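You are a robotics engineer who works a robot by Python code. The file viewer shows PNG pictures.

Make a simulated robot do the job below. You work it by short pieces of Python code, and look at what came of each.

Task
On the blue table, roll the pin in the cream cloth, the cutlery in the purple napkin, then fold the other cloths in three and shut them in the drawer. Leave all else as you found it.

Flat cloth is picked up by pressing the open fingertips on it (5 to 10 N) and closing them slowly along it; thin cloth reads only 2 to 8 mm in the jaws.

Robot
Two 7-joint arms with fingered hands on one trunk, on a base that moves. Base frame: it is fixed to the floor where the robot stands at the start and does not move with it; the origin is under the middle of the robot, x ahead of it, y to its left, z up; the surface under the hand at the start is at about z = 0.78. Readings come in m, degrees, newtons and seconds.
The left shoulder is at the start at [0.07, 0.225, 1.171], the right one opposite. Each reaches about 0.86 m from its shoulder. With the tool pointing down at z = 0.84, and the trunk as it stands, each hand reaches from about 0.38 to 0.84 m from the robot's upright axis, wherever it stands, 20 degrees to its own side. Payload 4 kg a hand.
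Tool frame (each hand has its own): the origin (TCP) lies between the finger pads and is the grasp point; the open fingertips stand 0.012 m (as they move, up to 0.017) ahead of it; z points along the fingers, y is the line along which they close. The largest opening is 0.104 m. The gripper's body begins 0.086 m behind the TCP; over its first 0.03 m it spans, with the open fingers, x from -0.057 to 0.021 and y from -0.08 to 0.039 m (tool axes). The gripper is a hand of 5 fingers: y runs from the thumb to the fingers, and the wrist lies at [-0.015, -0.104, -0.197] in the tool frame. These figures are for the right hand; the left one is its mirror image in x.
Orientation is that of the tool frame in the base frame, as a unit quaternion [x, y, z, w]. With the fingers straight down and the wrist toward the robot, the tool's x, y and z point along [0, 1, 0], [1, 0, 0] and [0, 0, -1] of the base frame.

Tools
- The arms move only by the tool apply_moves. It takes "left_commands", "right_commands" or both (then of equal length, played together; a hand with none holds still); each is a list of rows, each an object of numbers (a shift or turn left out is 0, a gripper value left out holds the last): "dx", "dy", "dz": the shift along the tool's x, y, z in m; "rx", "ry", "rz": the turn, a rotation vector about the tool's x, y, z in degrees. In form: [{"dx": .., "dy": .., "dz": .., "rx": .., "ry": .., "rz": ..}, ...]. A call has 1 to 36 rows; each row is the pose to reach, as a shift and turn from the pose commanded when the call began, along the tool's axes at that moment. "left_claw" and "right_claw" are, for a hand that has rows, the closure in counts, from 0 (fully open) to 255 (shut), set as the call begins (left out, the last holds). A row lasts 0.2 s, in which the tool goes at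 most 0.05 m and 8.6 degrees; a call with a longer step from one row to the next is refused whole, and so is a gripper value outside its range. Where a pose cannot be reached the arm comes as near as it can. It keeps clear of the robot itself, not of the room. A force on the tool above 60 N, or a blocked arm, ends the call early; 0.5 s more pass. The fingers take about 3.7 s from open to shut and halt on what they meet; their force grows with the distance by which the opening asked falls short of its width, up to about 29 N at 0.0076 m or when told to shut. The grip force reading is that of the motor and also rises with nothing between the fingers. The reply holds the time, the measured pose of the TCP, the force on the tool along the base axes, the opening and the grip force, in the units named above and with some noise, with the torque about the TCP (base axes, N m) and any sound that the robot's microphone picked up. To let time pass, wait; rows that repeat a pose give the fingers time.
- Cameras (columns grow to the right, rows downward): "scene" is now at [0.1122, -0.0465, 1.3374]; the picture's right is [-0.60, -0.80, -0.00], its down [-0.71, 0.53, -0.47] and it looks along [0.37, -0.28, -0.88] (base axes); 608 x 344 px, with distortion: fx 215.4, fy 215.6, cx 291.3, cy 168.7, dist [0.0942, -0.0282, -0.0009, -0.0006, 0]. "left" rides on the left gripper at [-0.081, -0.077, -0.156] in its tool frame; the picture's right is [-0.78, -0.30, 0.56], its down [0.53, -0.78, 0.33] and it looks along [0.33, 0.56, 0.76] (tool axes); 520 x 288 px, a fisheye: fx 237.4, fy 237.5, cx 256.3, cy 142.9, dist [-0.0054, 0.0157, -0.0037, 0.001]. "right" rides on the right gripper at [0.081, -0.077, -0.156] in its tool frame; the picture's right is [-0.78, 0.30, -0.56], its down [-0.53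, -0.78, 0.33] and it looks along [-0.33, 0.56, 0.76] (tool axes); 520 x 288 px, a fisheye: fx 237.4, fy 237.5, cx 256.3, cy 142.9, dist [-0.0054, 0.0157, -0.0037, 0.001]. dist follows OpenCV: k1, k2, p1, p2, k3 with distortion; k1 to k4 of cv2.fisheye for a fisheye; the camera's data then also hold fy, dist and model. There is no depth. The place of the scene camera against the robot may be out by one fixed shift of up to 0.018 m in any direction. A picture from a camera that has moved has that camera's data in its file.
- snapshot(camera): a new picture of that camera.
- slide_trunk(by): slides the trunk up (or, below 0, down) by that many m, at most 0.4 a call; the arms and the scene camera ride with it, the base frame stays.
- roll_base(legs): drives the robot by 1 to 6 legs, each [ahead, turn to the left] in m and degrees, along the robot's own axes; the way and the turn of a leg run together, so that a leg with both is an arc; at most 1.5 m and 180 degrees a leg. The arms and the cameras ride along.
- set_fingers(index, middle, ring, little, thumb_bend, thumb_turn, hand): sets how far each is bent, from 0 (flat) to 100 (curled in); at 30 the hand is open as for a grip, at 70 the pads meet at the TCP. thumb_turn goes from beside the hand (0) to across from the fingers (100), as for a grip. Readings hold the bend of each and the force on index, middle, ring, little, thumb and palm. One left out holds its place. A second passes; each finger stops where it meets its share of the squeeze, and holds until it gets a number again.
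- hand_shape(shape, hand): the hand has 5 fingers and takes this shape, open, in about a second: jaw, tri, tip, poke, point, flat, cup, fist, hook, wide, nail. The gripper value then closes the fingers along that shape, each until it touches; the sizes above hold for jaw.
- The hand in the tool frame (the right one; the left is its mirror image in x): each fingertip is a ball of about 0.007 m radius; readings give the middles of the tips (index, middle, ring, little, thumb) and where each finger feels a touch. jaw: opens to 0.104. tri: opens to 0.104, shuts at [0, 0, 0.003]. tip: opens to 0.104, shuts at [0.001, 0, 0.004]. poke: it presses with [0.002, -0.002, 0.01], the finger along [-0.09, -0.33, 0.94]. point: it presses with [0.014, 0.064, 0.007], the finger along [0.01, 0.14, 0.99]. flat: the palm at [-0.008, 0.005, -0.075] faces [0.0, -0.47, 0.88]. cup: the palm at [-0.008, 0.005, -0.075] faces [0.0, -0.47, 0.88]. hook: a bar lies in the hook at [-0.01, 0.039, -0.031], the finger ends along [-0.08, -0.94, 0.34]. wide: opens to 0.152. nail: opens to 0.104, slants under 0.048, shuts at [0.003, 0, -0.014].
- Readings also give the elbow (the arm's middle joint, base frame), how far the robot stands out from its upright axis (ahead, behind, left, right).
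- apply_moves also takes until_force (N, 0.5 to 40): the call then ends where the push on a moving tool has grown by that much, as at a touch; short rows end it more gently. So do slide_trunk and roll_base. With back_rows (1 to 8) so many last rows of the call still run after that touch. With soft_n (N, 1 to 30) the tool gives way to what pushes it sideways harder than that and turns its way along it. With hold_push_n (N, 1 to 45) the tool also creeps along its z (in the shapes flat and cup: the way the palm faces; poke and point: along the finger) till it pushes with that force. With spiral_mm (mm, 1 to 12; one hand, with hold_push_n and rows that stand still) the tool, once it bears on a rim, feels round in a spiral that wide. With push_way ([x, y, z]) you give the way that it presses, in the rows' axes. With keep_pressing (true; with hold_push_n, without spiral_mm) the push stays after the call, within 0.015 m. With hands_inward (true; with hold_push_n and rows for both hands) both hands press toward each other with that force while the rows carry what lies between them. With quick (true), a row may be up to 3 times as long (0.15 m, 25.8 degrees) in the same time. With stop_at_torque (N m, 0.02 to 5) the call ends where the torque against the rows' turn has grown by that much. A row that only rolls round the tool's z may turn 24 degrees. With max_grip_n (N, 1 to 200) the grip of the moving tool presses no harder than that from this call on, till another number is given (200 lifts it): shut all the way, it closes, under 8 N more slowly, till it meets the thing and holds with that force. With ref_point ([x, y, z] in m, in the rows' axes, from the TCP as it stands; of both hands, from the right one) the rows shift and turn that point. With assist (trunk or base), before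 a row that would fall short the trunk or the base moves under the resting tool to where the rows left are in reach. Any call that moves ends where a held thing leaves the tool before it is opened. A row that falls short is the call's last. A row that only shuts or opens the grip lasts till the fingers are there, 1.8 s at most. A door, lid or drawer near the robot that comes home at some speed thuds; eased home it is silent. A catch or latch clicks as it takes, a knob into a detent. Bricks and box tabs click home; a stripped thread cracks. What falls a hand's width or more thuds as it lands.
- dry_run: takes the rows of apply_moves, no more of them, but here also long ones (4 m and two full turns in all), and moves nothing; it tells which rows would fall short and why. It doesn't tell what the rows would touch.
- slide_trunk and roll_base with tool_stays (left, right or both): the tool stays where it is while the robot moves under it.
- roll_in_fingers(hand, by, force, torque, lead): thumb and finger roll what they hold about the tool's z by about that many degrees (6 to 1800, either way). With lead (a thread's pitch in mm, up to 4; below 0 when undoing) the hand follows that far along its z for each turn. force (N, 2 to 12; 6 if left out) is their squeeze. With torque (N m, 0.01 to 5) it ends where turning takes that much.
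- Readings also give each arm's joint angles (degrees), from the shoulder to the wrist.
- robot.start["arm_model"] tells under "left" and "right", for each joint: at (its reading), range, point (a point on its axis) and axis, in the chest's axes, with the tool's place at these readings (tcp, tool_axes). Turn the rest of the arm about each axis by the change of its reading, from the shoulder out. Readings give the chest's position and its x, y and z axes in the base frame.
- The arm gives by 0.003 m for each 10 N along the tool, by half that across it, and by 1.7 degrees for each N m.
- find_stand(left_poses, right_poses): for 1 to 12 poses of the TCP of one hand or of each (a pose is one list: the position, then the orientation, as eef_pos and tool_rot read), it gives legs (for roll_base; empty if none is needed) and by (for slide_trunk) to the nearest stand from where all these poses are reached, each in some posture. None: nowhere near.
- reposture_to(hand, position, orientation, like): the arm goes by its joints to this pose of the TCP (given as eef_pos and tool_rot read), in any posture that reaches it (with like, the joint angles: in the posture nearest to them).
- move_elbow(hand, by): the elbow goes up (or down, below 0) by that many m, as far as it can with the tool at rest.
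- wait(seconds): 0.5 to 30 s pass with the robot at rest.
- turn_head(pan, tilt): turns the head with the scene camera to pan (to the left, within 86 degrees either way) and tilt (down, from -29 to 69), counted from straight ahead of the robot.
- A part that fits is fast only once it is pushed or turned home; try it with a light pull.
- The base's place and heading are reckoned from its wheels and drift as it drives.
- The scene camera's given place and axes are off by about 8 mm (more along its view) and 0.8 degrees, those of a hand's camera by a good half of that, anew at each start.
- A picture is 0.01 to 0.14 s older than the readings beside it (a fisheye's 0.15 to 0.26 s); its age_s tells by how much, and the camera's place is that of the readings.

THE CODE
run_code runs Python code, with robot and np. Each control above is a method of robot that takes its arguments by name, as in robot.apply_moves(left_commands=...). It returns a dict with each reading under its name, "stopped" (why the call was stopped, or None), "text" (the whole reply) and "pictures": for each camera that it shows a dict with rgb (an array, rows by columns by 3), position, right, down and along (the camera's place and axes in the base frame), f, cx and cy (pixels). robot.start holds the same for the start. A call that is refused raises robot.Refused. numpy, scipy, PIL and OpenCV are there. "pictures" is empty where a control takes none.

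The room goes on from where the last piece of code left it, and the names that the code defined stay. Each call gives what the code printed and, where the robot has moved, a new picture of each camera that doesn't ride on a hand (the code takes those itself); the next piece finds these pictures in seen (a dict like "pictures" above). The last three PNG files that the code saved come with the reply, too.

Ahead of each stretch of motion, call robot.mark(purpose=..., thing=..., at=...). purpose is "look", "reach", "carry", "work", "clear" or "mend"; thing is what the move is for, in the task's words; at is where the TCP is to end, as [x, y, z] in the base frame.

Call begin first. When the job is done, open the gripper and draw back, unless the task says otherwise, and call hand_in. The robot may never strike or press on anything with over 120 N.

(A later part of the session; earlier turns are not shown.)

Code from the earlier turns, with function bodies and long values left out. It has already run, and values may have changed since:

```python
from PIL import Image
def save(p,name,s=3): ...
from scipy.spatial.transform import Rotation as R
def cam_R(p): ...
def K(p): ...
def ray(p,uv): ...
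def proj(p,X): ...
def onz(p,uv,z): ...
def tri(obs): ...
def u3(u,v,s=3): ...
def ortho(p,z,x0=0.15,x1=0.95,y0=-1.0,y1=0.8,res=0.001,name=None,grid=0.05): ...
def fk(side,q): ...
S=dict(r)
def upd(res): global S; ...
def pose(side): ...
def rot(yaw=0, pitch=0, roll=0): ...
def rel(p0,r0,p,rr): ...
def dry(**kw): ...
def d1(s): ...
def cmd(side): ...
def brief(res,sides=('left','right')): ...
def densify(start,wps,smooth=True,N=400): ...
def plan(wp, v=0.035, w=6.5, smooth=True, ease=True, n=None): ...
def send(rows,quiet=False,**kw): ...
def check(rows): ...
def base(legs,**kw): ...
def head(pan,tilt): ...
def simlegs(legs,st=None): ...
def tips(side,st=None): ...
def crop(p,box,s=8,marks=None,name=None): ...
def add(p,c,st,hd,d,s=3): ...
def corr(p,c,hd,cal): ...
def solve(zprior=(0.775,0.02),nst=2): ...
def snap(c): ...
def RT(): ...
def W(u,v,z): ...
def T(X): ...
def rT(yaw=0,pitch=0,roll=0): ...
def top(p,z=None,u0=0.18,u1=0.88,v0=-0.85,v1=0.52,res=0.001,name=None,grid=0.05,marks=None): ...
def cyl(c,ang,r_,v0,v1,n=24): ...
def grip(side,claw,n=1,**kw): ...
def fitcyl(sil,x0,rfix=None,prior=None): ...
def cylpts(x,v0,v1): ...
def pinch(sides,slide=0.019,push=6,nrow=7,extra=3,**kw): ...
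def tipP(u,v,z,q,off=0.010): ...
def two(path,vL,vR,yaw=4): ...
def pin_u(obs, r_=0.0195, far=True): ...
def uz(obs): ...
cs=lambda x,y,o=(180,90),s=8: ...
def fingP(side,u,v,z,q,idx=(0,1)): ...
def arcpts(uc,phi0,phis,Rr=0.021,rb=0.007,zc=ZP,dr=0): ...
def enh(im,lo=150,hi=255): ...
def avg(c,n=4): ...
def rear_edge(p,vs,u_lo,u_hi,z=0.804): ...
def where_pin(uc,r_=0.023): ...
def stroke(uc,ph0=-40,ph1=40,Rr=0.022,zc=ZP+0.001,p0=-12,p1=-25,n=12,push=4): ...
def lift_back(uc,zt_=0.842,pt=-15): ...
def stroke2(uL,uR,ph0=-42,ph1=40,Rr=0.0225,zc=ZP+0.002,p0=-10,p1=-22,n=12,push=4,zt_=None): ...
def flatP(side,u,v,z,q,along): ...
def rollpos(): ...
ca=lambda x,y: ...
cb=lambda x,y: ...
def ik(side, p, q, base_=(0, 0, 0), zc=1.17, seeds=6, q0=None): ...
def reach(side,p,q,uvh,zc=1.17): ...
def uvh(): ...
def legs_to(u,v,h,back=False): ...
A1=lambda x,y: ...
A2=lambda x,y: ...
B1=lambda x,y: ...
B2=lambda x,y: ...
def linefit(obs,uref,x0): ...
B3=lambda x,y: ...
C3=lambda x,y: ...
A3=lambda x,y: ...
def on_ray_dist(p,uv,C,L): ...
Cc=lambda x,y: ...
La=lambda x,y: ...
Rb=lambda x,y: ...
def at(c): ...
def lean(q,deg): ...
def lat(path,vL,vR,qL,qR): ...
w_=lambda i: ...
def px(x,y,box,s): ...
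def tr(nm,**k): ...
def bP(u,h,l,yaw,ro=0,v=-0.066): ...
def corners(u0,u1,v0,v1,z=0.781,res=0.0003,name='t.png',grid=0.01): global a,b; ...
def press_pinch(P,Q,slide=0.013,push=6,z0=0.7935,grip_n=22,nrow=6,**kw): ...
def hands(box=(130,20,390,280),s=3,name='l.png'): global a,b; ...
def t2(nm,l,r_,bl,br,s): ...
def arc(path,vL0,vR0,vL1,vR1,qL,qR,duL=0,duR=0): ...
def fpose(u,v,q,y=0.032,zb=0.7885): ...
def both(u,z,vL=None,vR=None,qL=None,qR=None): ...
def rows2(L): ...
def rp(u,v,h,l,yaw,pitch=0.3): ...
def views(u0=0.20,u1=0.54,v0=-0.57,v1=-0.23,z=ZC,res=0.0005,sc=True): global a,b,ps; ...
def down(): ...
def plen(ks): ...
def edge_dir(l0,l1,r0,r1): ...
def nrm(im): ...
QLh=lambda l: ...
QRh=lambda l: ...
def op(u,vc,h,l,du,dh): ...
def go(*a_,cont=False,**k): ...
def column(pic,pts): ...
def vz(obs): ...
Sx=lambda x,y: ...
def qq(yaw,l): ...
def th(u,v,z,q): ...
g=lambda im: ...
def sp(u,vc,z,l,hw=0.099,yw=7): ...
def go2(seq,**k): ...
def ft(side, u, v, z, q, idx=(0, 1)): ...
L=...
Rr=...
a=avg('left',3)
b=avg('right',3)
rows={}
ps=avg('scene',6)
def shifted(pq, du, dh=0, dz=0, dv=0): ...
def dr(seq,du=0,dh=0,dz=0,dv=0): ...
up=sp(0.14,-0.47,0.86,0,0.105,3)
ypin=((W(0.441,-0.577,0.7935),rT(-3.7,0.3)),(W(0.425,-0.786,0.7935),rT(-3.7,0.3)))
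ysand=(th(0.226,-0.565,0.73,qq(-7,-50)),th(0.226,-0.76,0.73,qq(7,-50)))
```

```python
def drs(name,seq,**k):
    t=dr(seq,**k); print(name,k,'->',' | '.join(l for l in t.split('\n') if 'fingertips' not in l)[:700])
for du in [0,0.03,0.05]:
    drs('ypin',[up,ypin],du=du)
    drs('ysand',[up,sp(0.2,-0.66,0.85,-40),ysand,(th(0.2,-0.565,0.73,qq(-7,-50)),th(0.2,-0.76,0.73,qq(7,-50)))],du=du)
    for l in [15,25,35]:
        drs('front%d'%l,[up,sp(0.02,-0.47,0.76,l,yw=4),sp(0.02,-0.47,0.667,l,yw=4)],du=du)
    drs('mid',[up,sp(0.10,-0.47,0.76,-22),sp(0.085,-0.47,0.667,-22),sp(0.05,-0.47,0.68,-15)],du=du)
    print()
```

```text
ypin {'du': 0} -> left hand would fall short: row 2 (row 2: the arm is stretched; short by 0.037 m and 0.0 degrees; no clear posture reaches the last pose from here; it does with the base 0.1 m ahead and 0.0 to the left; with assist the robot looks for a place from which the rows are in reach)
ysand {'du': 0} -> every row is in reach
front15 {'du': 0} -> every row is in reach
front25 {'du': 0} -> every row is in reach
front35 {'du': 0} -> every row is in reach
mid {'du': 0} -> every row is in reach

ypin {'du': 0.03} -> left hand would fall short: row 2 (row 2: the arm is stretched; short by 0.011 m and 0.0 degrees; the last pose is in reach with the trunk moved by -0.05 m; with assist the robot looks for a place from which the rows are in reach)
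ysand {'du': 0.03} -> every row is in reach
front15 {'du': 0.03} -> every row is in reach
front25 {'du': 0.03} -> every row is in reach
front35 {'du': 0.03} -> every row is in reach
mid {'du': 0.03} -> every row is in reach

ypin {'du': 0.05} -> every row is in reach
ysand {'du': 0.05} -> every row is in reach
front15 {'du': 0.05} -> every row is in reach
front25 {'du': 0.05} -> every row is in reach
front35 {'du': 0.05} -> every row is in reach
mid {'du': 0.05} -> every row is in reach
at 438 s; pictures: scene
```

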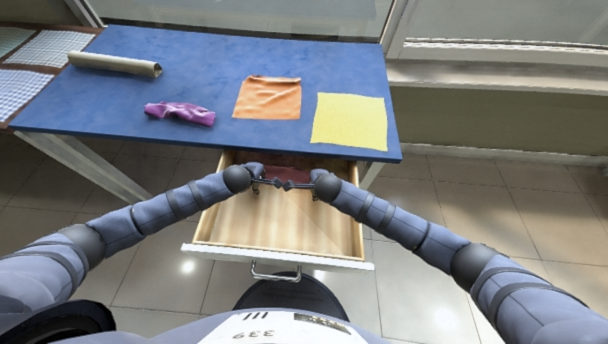

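```python
opin=((W(0.52,-0.275,0.7935),rT(3,0.3)),(W(0.53,-0.48,0.7935),rT(3,0.3)))
osand=(th(0.226,-0.32,0.73,qq(-7,-50)),th(0.226,-0.515,0.73,qq(7,-50)))
for du in [0.07,0.10,0.125]:
    drs('opin',[up,opin],du=du)
    drs('ysand',[up,sp(0.2,-0.66,0.85,-40),ysand,(th(0.2,-0.565,0.73,qq(-7,-50)),th(0.2,-0.76,0.73,qq(7,-50)))],du=du)
    drs('osand',[up,sp(0.2,-0.42,0.85,-40),osand,(th(0.2,-0.32,0.73,qq(-7,-50)),th(0.2,-0.515,0.73,qq(7,-50)))],du=du)
    drs('front',[up,sp(0.02,-0.47,0.76,25,yw=4),sp(0.02,-0.47,0.667,30,yw=4)],du=du)
    drs('mid',[up,sp(0.10,-0.47,0.76,-22),sp(0.085,-0.47,0.667,-22),sp(0.05,-0.47,0.68,-15)],du=du)
    print()
```

```text
opin {'du': 0.07} -> right hand would fall short: row 2 (row 2: the arm is stretched; short by 0.043 m and 0.0 degrees; no clear posture reaches the last pose from here; it does with the base 0.1 m ahead and 0.0 to the left; with assist the robot looks for a place from which the rows are in reach)
ysand {'du': 0.07} -> every row is in reach
osand {'du': 0.07} -> every row is in reach
front {'du': 0.07} -> every row is in reach
mid {'du': 0.07} -> every row is in reach

opin {'du': 0.1} -> left hand would fall short: row 1 (row 1: joint 4 at its end (1 is at the shoulder); short by 0.005 m and 0.0 degrees; another posture of the arm reaches the last pose; with assist the robot looks for a place from which the rows are in reach) | right hand would fall short: row 2 (row 2: the arm is stretched; short by 0.016 m and 0.0 degrees; the last pose is in reach with the trunk moved by -0.1 m; with assist the robot looks for a place from which the rows are in reach)
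ysand {'du': 0.1} -> left hand would fall short: row 1 (row 1: joint 4 at its end (1 is at the shoulder); short by 0.005 m and 0.0 degrees; the last pose is in reach with the trunk moved by 0.05 m; with assist the robot looks for a place from which the rows are in reach)
osand {'du': 0.1} -> left hand would fall short: row 1, 2 (row 1: joint 4 at its end (1 is at the shoulder); short by 0.005 m and 0.0 degrees; another posture of the arm reaches the last pose; with assist the robot looks for a place from which the rows are in reach)
front {'du': 0.1} -> left hand would fall short: row 1, 2 (row 1: joint 4 at its end (1 is at the shoulder); short by 0.005 m and 0.0 degrees; another posture of the arm reaches the last pose; with assist the robot looks for a place from which the rows are in reach)
mid {'du': 0.1} -> left hand would fall short: row 1, 2 (row 1: joint 4 at its end (1 is at the shoulder); short by 0.005 m and 0.0 degrees; another posture of the arm reaches the last pose; with assist the robot looks for a place from which the rows are in reach)

opin {'du': 0.125} -> left hand would fall short: row 1 (row 1: joint 4 at its end (1 is at the shoulder); short by 0.027 m and 1.0 degrees; another posture of the arm reaches the last pose; with assist the robot looks for a place from which the rows are in reach)
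ysand {'du': 0.125} -> left hand would fall short: row 1, 2 (row 1: joint 4 at its end (1 is at the shoulder); short by 0.027 m and 1.0 degrees; another posture of the arm reaches the last pose; with assist the robot looks for a place from which the rows are in reach) | right hand would fall short: row 2, 3 (row 2: joint 4 at its end (1 is at the shoulder); short by 0.17 m and 35.0 degrees; another posture of the arm reaches the last pose; with assist the robot looks for a place from which the rows are in reach)
osand {'du': 0.125} -> left hand would fall short: row 1, 2 (row 1: joint 4 at its end (1 is at the shoulder); short by 0.027 m and 1.0 degrees; another posture of the arm reaches the last pose; with assist the robot looks for a place from which the rows are in reach)
front {'du': 0.125} -> left hand would fall short: row 1, 2 (row 1: joint 4 at its end (1 is at the shoulder); short by 0.027 m and 1.0 degrees; another posture of the arm reaches the last pose; with assist the robot looks for a place from which the rows are in reach)
mid {'du': 0.125} -> left hand would fall short: row 1, 2 (row 1: joint 4 at its end (1 is at the shoulder); short by 0.027 m and 1.0 degrees; another posture of the arm reaches the last pose; with assist the robot looks for a place from which the rows are in reach)
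at 438 s; pictures: scene
```

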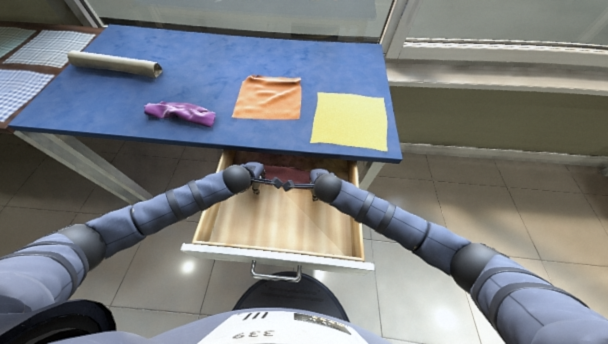

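```python
qY=rT(-3.7,0.3)
robot.mark(purpose='reach',thing='yellow cloth',at=list(map(float,W(0.425,-0.786,0.80))))
r=go(left=[(W(0.142,-0.368,0.74),qq(-3,3)),(W(0.16,-0.375,0.825),qq(-4,0)),(W(0.26,-0.47,0.86),qY),(W(0.375,-0.577,0.85),qY)],
     right=[(W(0.138,-0.572,0.74),qq(3,3)),(W(0.156,-0.585,0.825),qq(2,0)),(W(0.25,-0.683,0.86),qY),(W(0.36,-0.788,0.85),qY)],v=0.04,left_claw=122,right_claw=122)
base([[0.056,0]]); print(uvh())
for s in ['left','right']: print(s,np.round(T(pose(s)[0]),4),S[s+'_opening'])
views(0.22,0.56,-0.86,-0.50,res=0.0004)
top(ps,z=0.66,u0=-0.12,u1=0.34,v0=-0.76,v1=-0.2,res=0.0005,name='s2.png',grid=0.02)
Image.open('t.png').save('t.png')
```

```text
t=441.8 stopped=None
 left pos=[0.4579, -0.5128, 0.846] F=[-1.7, 1.5, 0.1] open=0.0551 grip=0.1 ff=[0.0, 0.0, 0.0, 0.1, 0.0, 0.0]
 right pos=[0.475, -0.725, 0.8489] F=[0.0, -0.8, 0.1] open=0.0551 grip=0.1 ff=[0.0, 0.1, 0.1, 0.0, 0.0, 0.1]
 NOTE: left joints allow a turn about the tool's z of: [50.0, -30.0] | right joints allow a turn about the tool's z of: [100.0, -80.0]
t=443.4 stopped=None
 left pos=[0.5139, -0.5051, 0.8453] F=[-1.3, 0.8, -0.8] open=0.0551 grip=0.1 ff=[0.0, 0.0, 0.0, 0.0, 0.0, 0.0]
 right pos=[0.5305, -0.7174, 0.8485] F=[0.6, -0.9, -0.1] open=0.0551 grip=0.0 ff=[0.0, 0.0, 0.0, 0.0, 0.0, 0.0]
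[-0.1914, -0.5497, 8.6]
[-0.2723 -0.5144 -0.1   ]
left [ 0.4316 -0.577   0.8453] 0.0551
right [ 0.4159 -0.7894  0.8485] 0.0551
at 443 s; pictures: scene, l.png, s2.png, t.png
```

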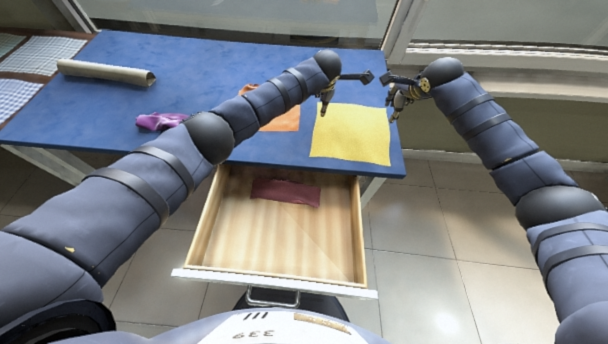

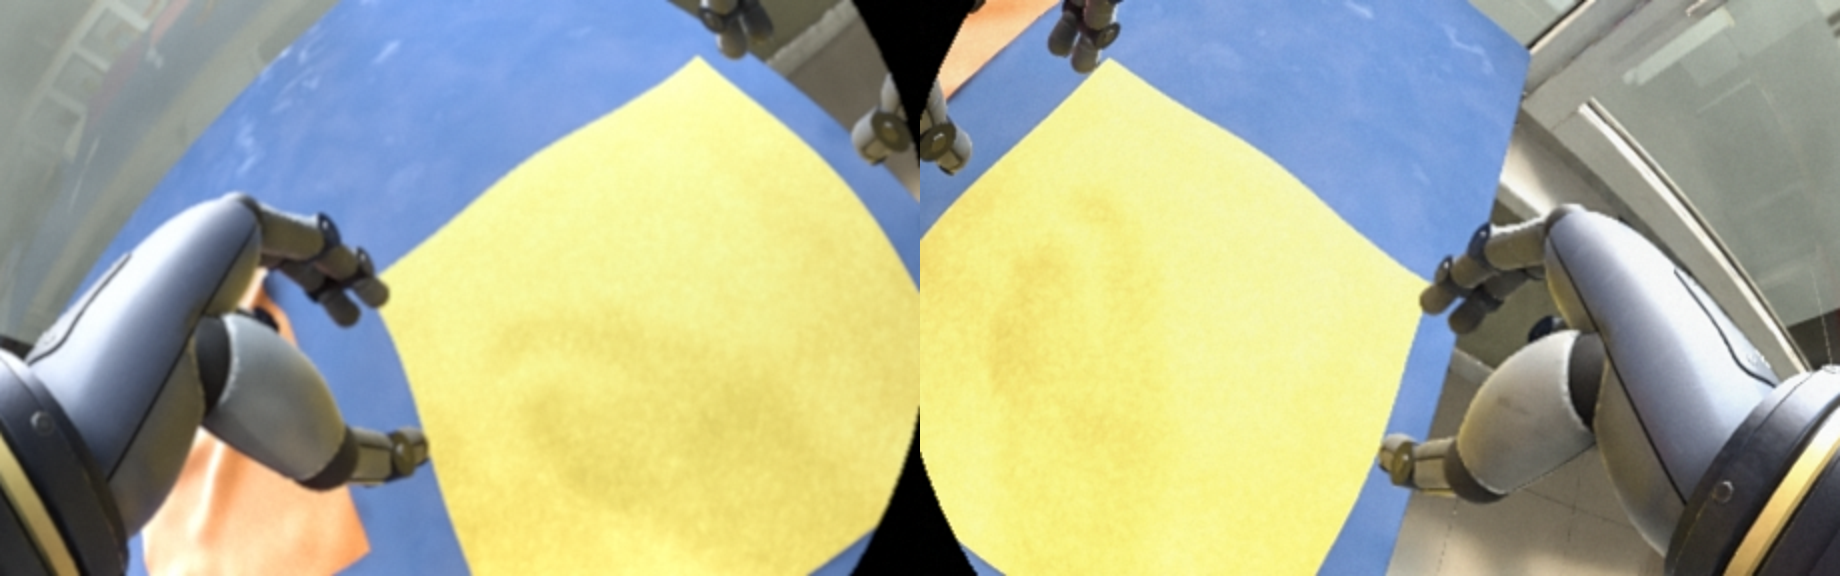

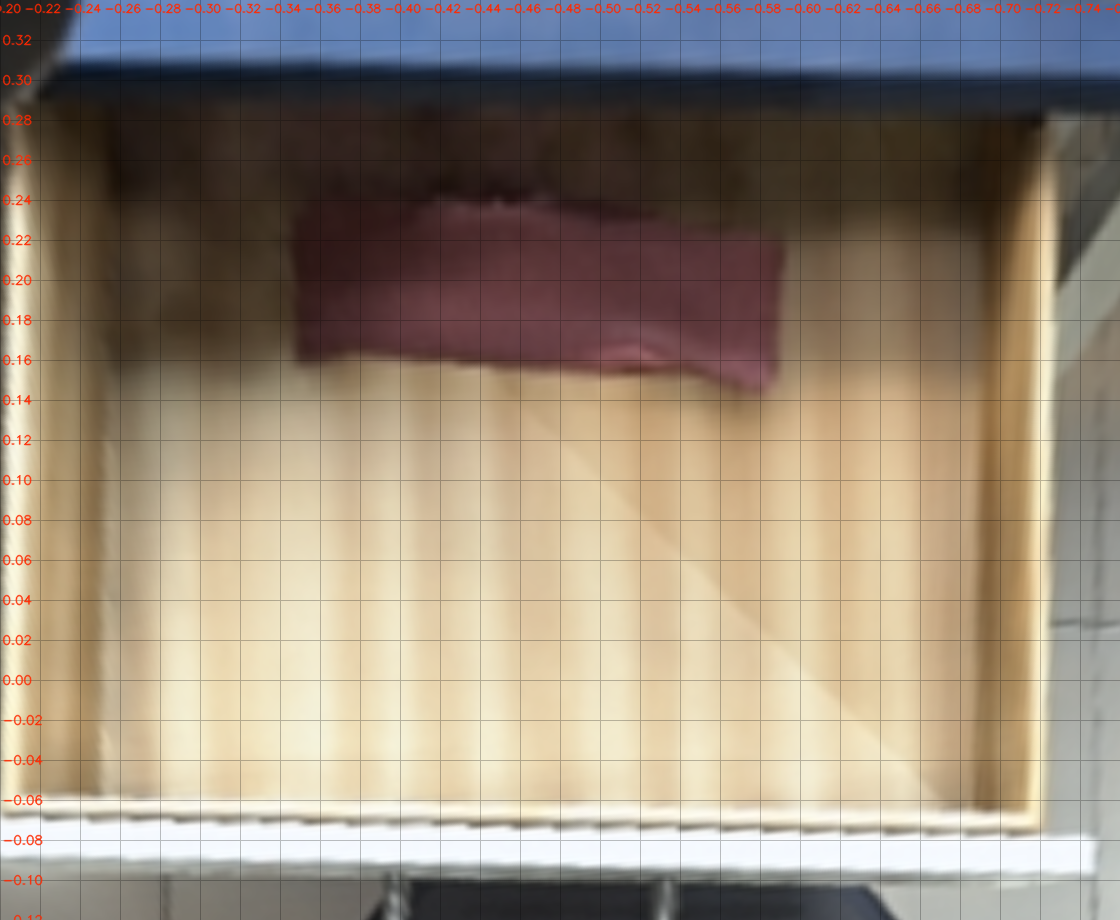

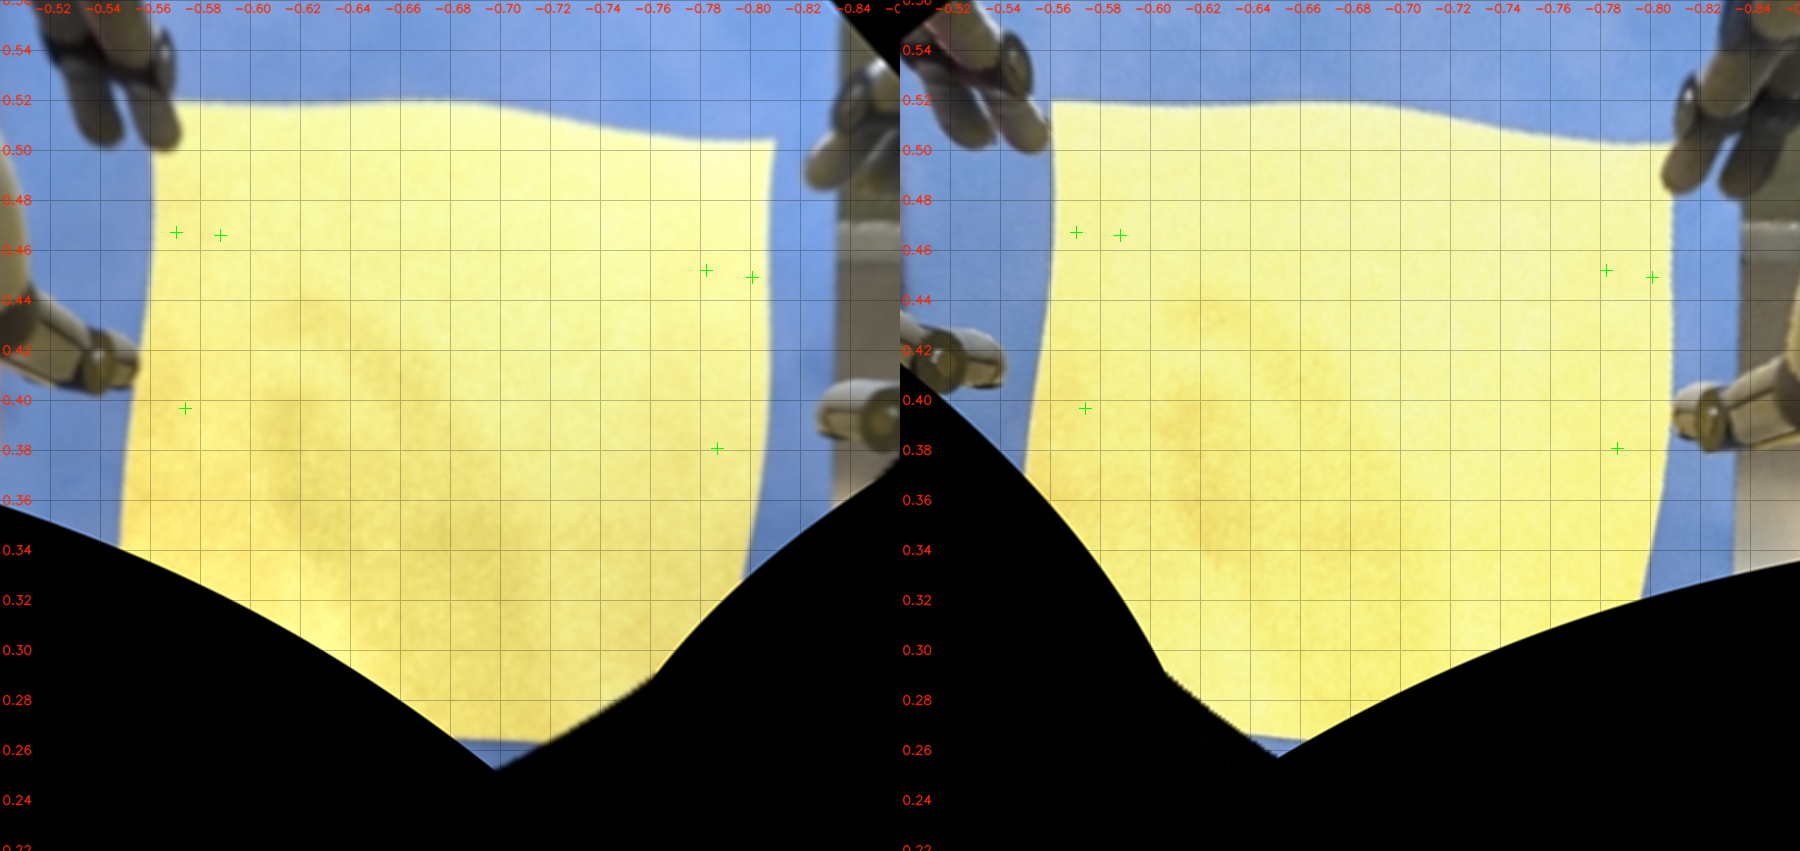

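```python
P={'left':(0.437,-0.579),'right':(0.422,-0.788)}; Q={'left':qY,'right':qY}
robot.mark(purpose='reach',thing='yellow cloth',at=list(map(float,W(0.422,-0.788,0.7935))))
r=go(left=[(W(*P['left'],0.806),qY)],right=[(W(*P['right'],0.806),qY)],v=0.02)
r=press_pinch(P,Q,push=8,slide=0.0,nrow=8,grip_n=16)
for s in ['left','right']: print(s,np.round(T(pose(s)[0]),4),S[s+'_opening'],S[s+'_grasp_force'])
views(0.22,0.56,-0.86,-0.50,res=0.0004)
```

```text
t=444.5 stopped=None
 left pos=[0.519, -0.5068, 0.8066] F=[-2.8, 0.1, 0.2] open=0.0551 grip=0.0 ff=[0.1, 0.1, 0.0, 0.0, 0.0, 0.0]
 right pos=[0.5358, -0.7155, 0.8068] F=[-0.5, -0.8, 0.4] open=0.0551 grip=0.1 ff=[0.0, 0.0, 0.0, 0.1, 0.1, 0.1]
 NOTE: left joints allow a turn about the tool's z of: [40.0, -20.0] | right joints allow a turn about the tool's z of: [90.0, -70.0]
t=446.6 stopped=None
 left pos=[0.5192, -0.5067, 0.7919] F=[-2.0, 0.7, 7.9] open=0.0553 grip=0.1 ff=[0.0, 0.1, 0.0, 0.1, 0.3, 0.1]
 right pos=[0.5358, -0.7142, 0.7922] F=[0.1, -0.7, 8.0] open=0.0551 grip=0.0 ff=[0.0, 0.0, 0.0, 0.0, 0.0, 0.0]
 NOTE: left joints allow a turn about the tool's z of: [30.0, -10.0] | right joints allow a turn about the tool's z of: [80.0, -70.0]
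t=451.8 stopped=None
 left pos=[0.5184, -0.5077, 0.7925] F=[-2.2, -0.4, 8.0] open=0.0000 grip=15.8 ff=[0.0, 0.0, 0.0, 0.1, 4.8, 0.0]
 right pos=[0.5357, -0.7135, 0.7928] F=[-0.1, 1.2, 8.0] open=0.0000 grip=16.0 ff=[0.0, 0.1, 0.0, 0.0, 0.0, 0.0]
 NOTE: left joints allow a turn about the tool's z of: [30.0, -10.0] | right joints allow a turn about the tool's z of: [80.0, -70.0]
left [ 0.4356 -0.5803  0.7925] 0.0 15.8
right [ 0.4216 -0.7863  0.7928] 0.0 16.0
at 452 s; pictures: scene, t.png, s.png, l.png
```

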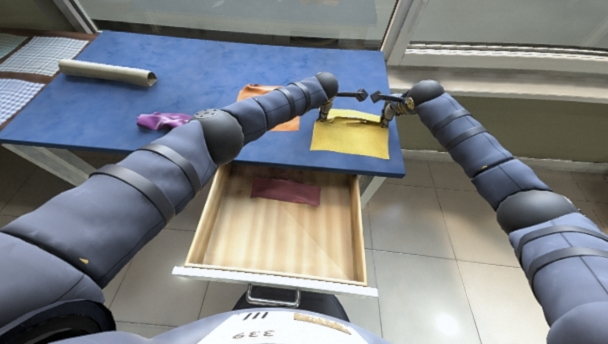

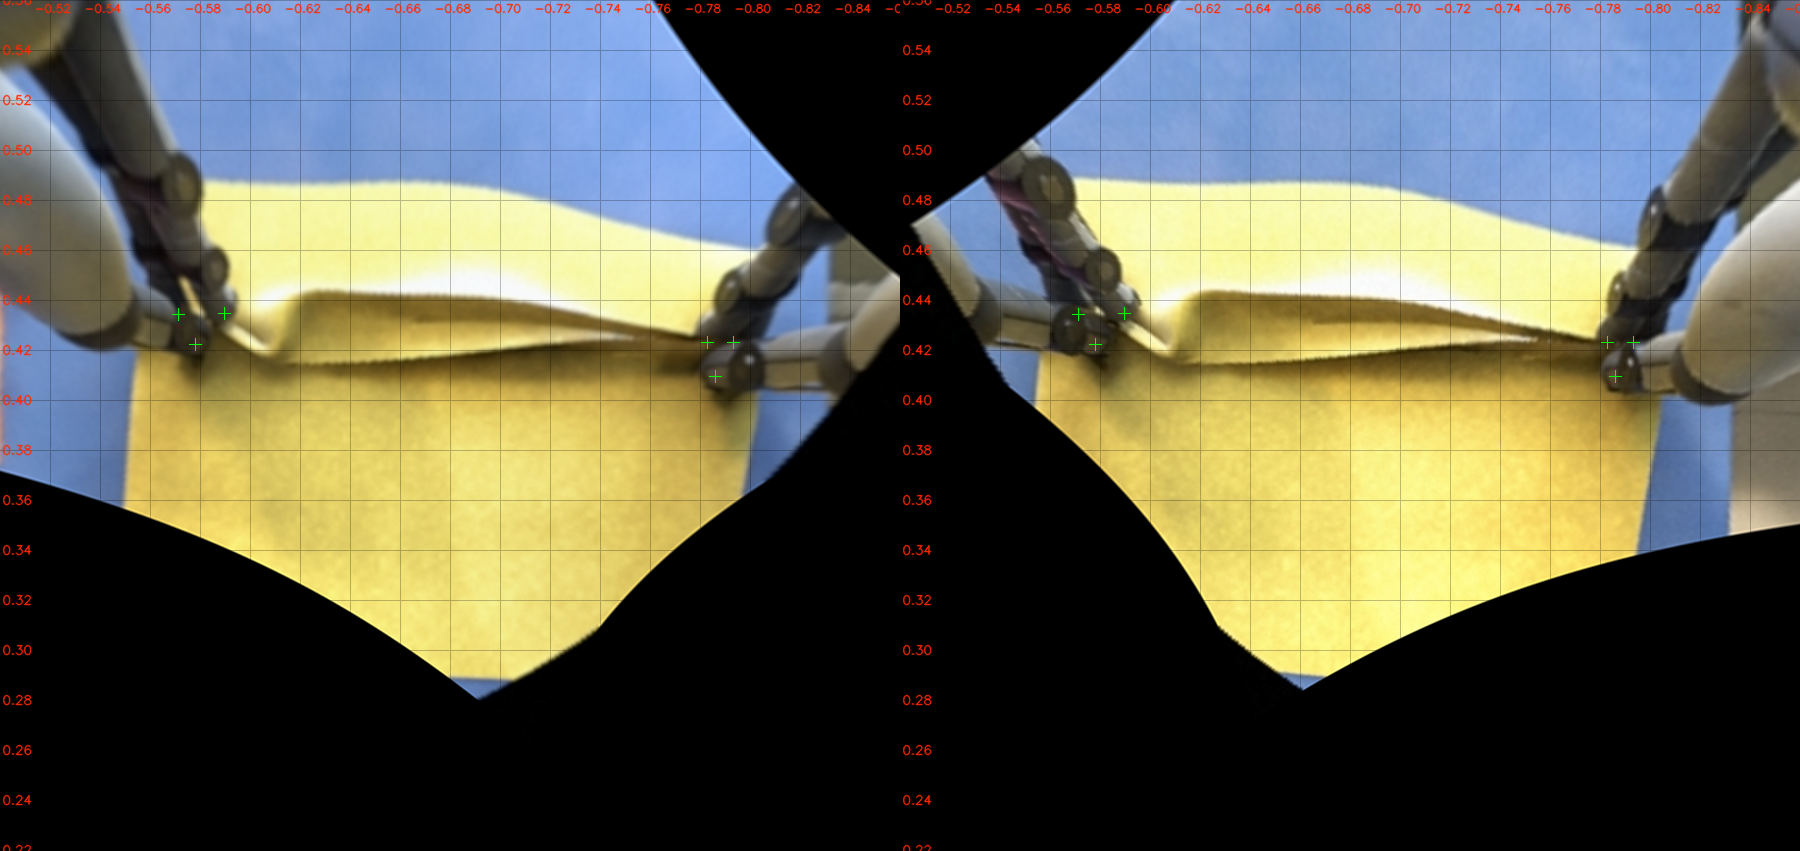

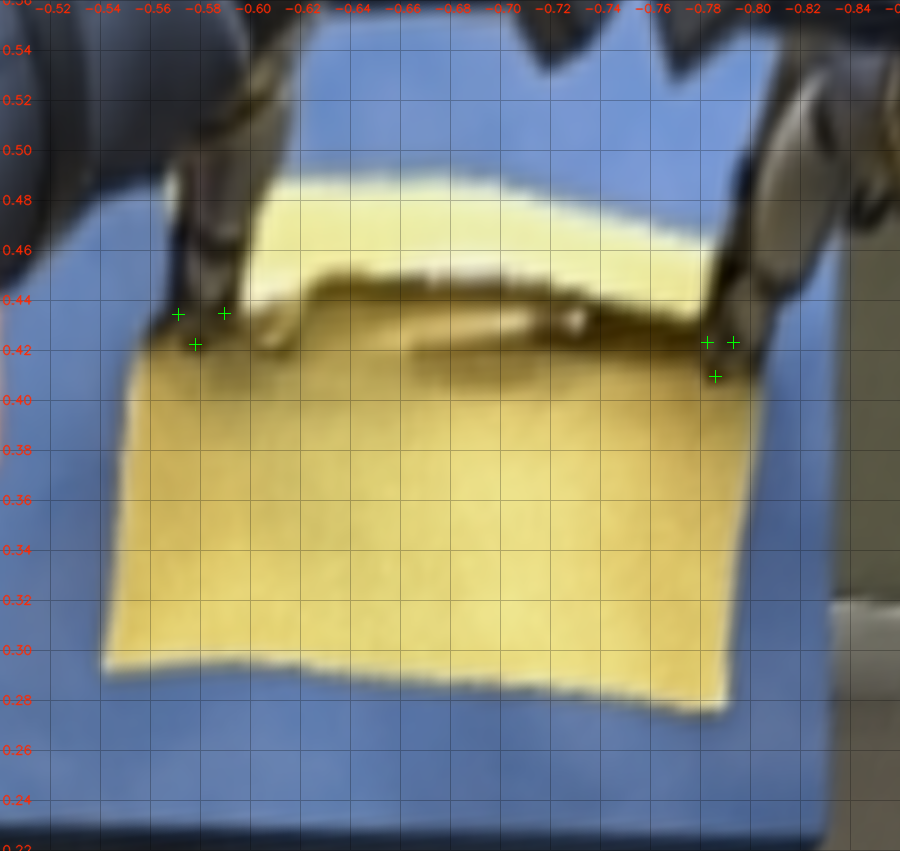

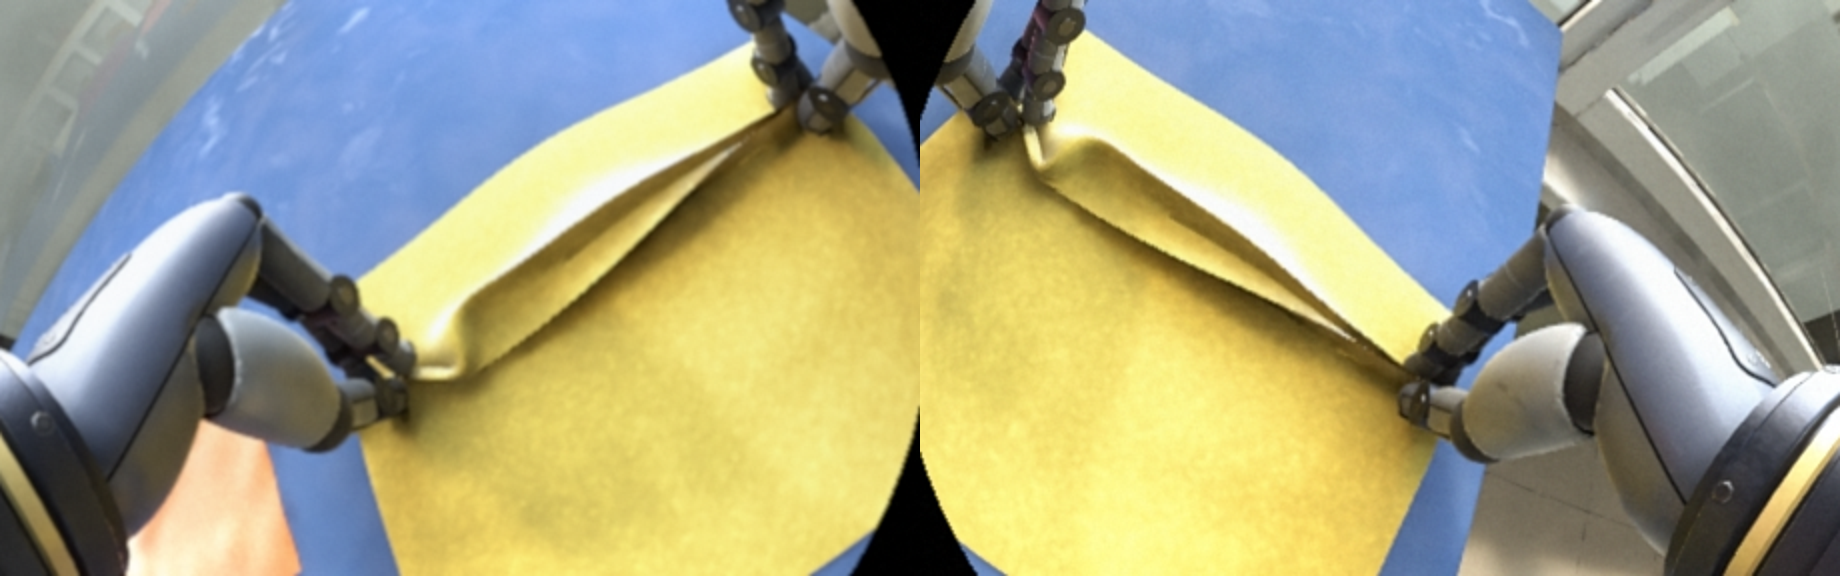

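```python
A=np.hstack([crop(a,(215,140,305,230),8),crop(b,(0,20,90,110),8)])
B=np.hstack([crop(a,(400,10,490,100),8),crop(b,(190,140,280,230),8)])
Image.fromarray(np.vstack([A,B])).save('l.png')
print(S['left_bend'],S['right_bend']); print(np.round(T(tips('left')),4),np.round(T(tips('right')),4))
```

```text
[71.0, 72.0, 100.0, 100.0, 68.0, 100.0] [71.0, 71.0, 100.0, 100.0, 68.0, 100.0]
[[ 0.4346 -0.5897  0.7891]
 [ 0.4344 -0.5713  0.7886]
 [ 0.4321 -0.5546  0.8568]
 [ 0.4324 -0.5422  0.8621]
 [ 0.4224 -0.5781  0.7881]] [[ 0.4231 -0.7828  0.7885]
 [ 0.4231 -0.7933  0.7885]
 [ 0.4156 -0.8115  0.8587]
 [ 0.4131 -0.8228  0.8624]
 [ 0.4098 -0.7861  0.7886]]
at 452 s; pictures: l.png
```

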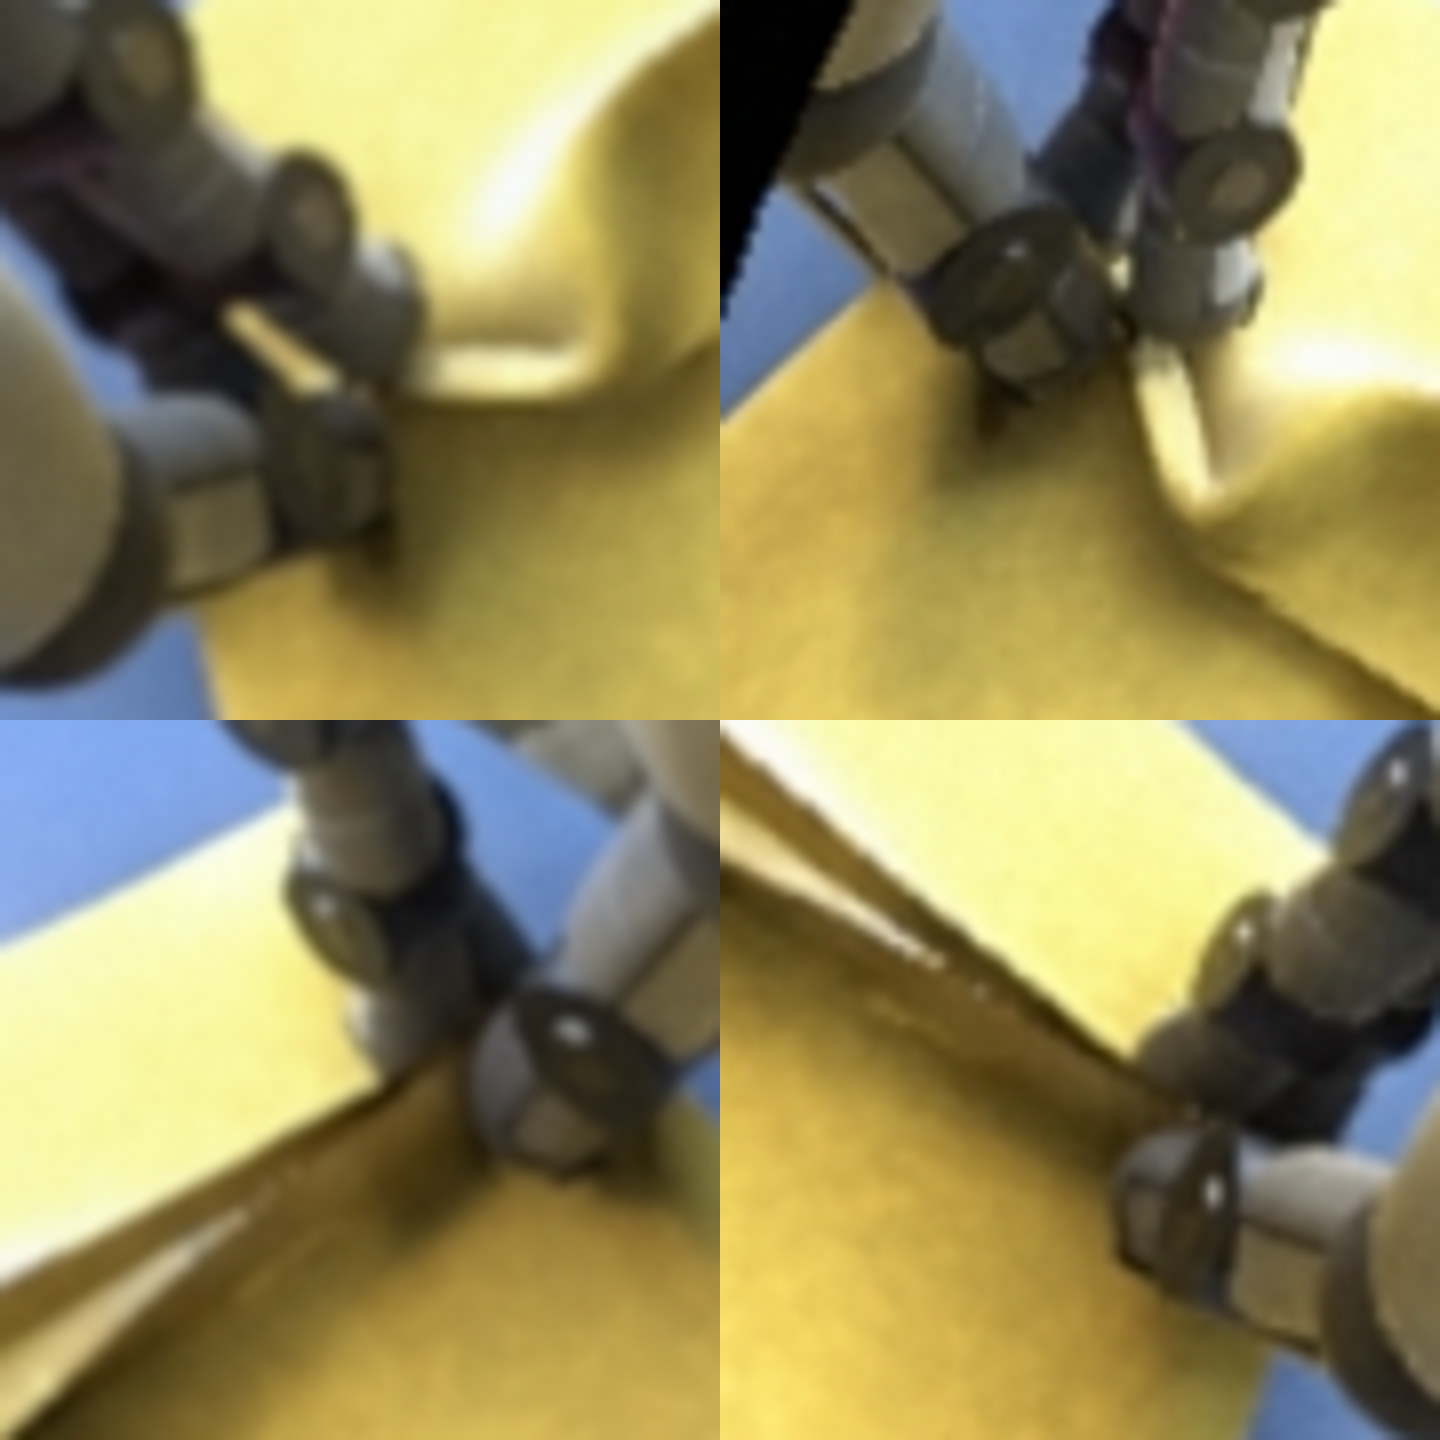

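```python
yw=-3.7; dY=np.array([np.cos(np.radians(yw)),np.sin(np.radians(yw))])
PY={'left':np.array([0.430,-0.579]),'right':np.array([0.417,-0.7875])}
def yp(s,d,h,l,dv=0): 
    p=PY[s]+dY*d; return rp(p[0],p[1]+dv,h,l,yw)
robot.mark(purpose='work',thing='yellow cloth',at=list(map(float,yp('right',-0.026,0.068,-14)[0])))
r=go(left=[yp('left',-0.008,0.03,-4,0.0005),yp('left',-0.026,0.066,-14,0.001)],right=[yp('right',-0.008,0.03,-4,-0.0005),yp('right',-0.026,0.066,-14,-0.001)],v=0.018,cont=True)
for s in ['left','right']: print(s,np.round(T(pose(s)[0]),4),S[s+'_opening'],S[s+'_grasp_force'])
views(0.22,0.56,-0.86,-0.50,res=0.0004)
```

```text
t=453.5 stopped=None
 left pos=[0.4862, -0.5079, 0.8478] F=[-0.7, -0.1, -0.7] open=0.0000 grip=2.9 ff=[0.0, 0.0, 0.0, 0.0, 0.0, 0.0]
 right pos=[0.5049, -0.7199, 0.849] F=[0.3, -0.8, -2.7] open=0.0000 grip=16.3 ff=[0.0, 0.0, 0.1, 0.0, 0.0, 0.0]
 NOTE: left joints allow a turn about the tool's z of: [50.0, -60.0] | right joints allow a turn about the tool's z of: [150.0, -130.0]
left [ 0.4038 -0.5756  0.8478] 0.0 2.9
right [ 0.3902 -0.788   0.849 ] 0.0 16.3
at 454 s; pictures: scene, t.png, s.png, l.png
```

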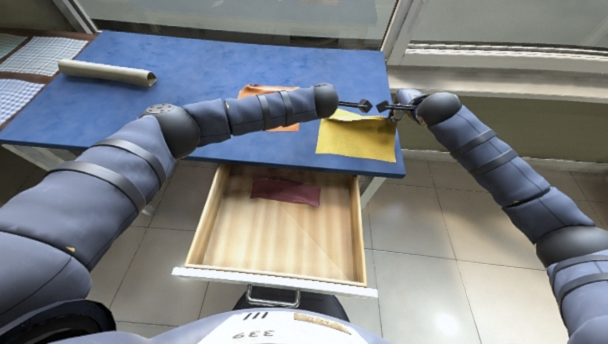

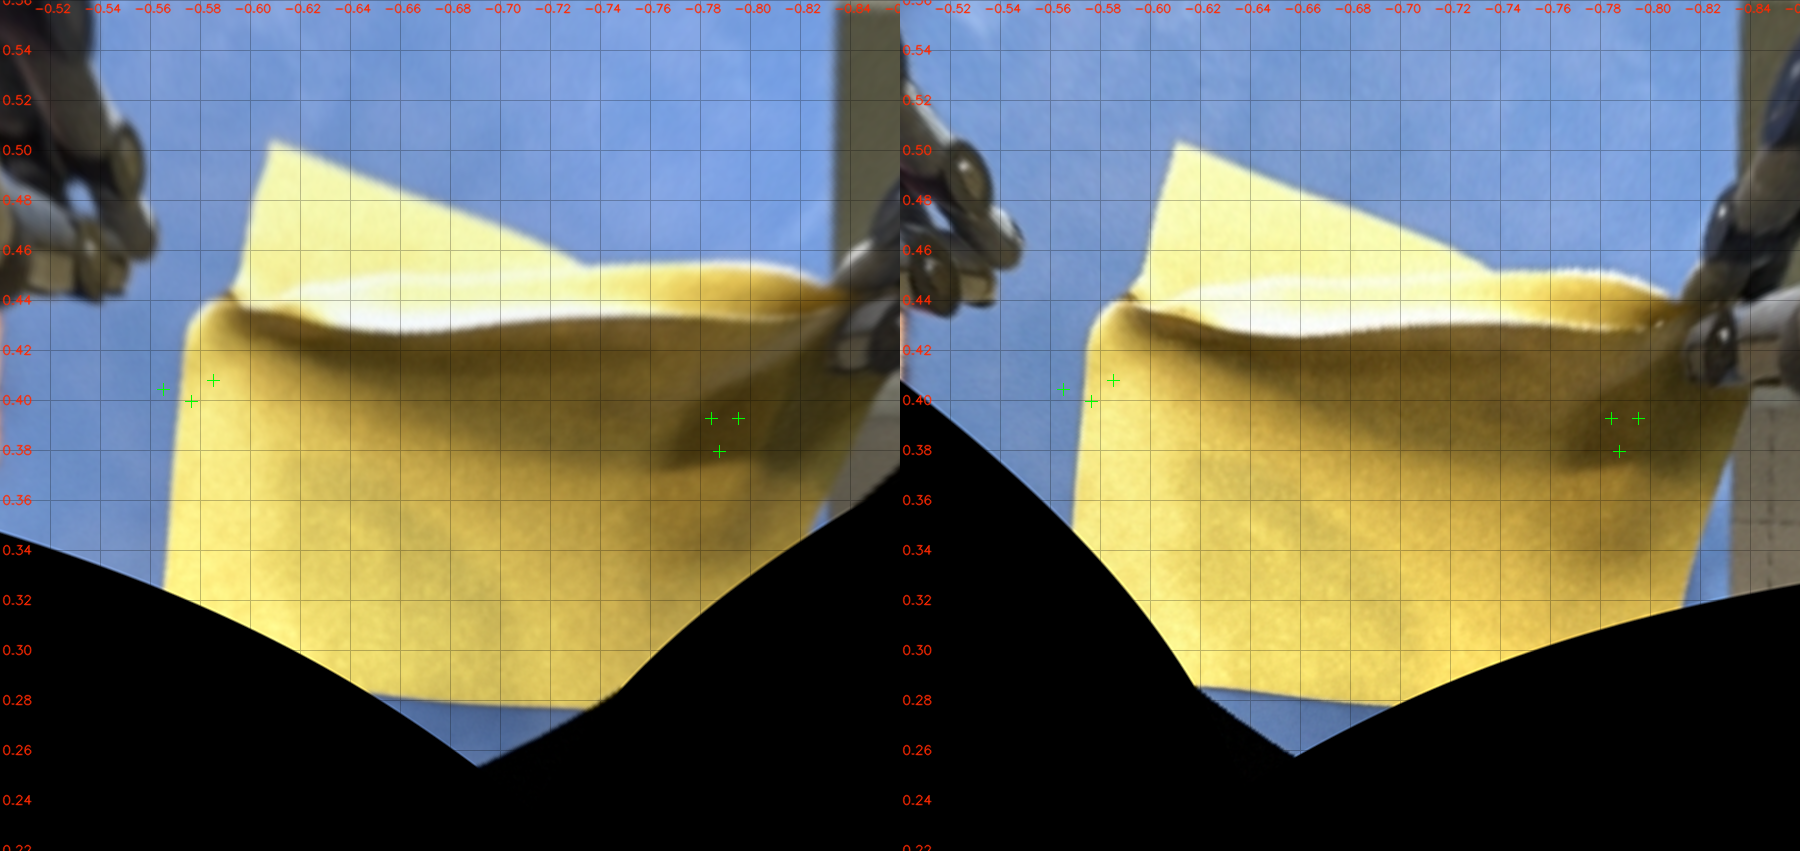

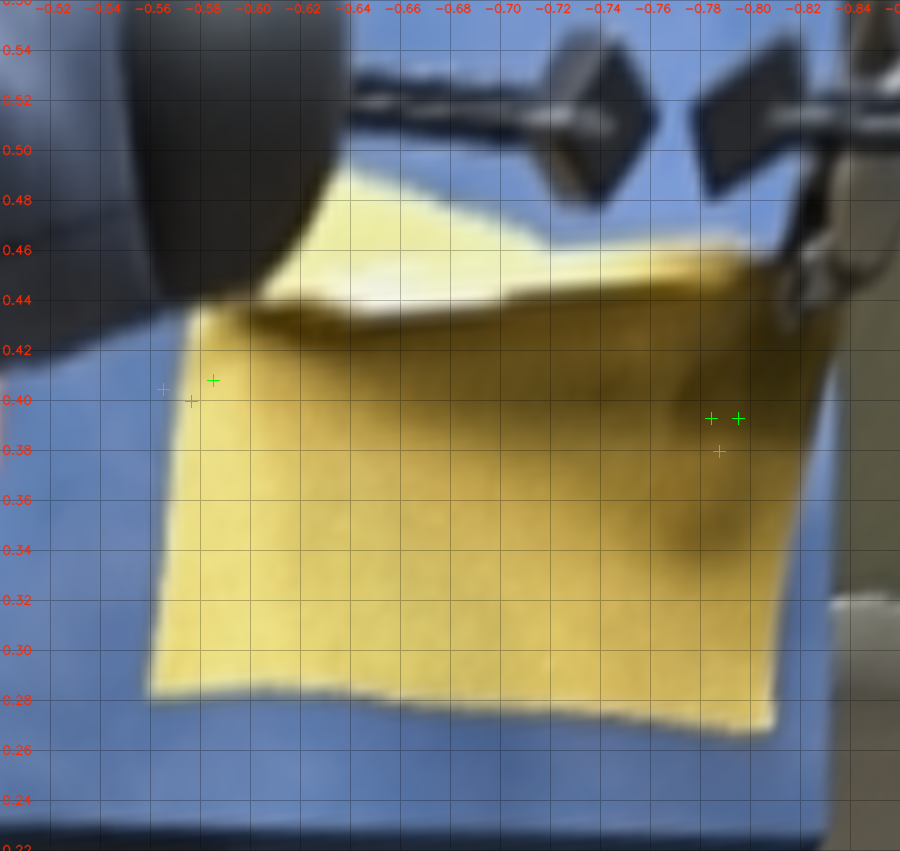

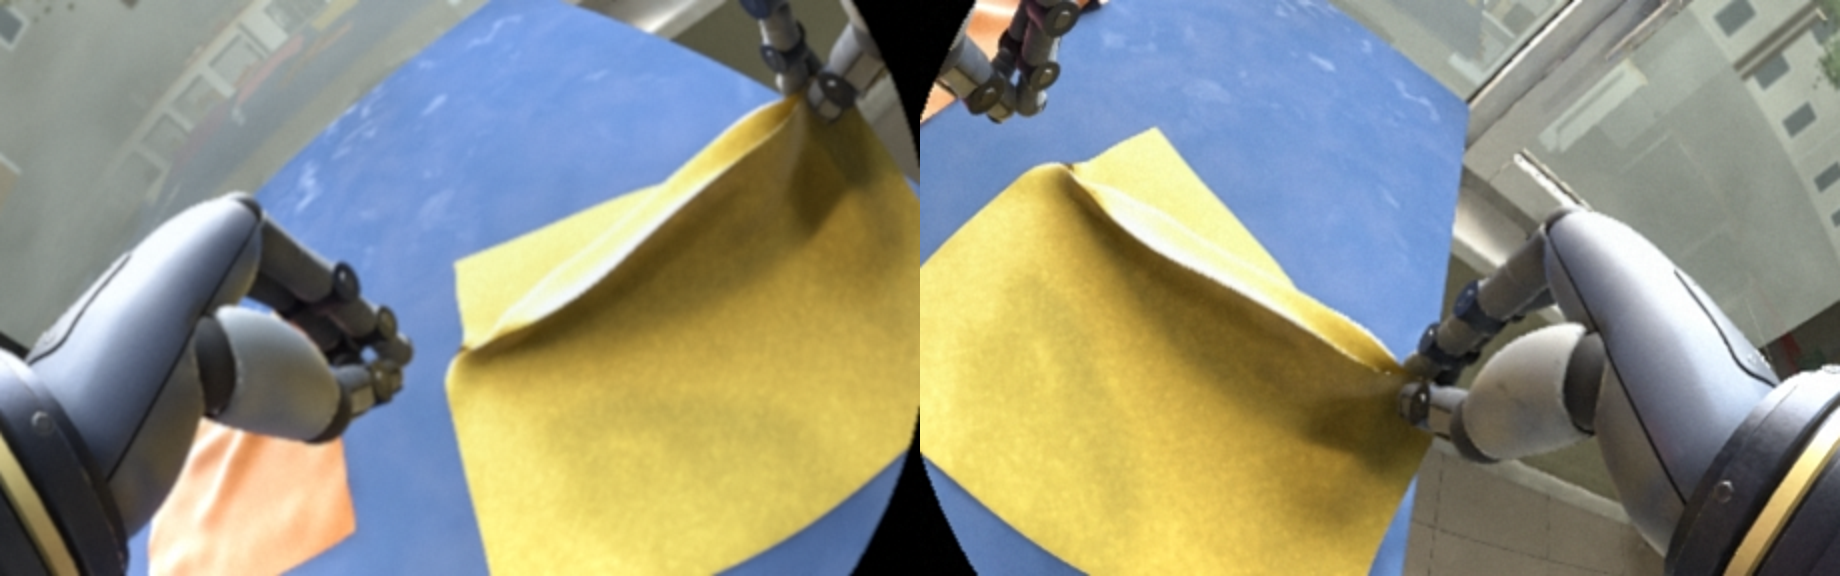

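```python
pl,pr=a,b
BL=(270,100,400,220); SL=8; BR=(30,50,160,170); SR=8
Image.fromarray(np.hstack([crop(pl,BL,SL),crop(pr,BR,SR)])).save('l.png')
BS=(305,100,405,170); SS=12
crop(ps,BS,SS,name='s.png')
print(T(pl['position']),T(pr['position']),T(ps['position'])); print(S['left_joint angles'],S['left_bend'],np.round(T(tips('left')),4))
```

```text
[ 0.2813 -0.6529  0.9763] [ 0.2814 -0.6973  0.9835] [-0.1328 -0.5156  1.3516]
[68.7, 5.2, -86.4, 69.6, 19.8, -64.4, 75.9] [70.0, 72.0, 100.0, 100.0, 71.0, 100.0] [[ 0.4082 -0.5852  0.845 ]
 [ 0.4044 -0.5651  0.8458]
 [ 0.3855 -0.5502  0.9106]
 [ 0.3832 -0.5379  0.9158]
 [ 0.3994 -0.5764  0.8453]]
at 454 s; pictures: s.png
```

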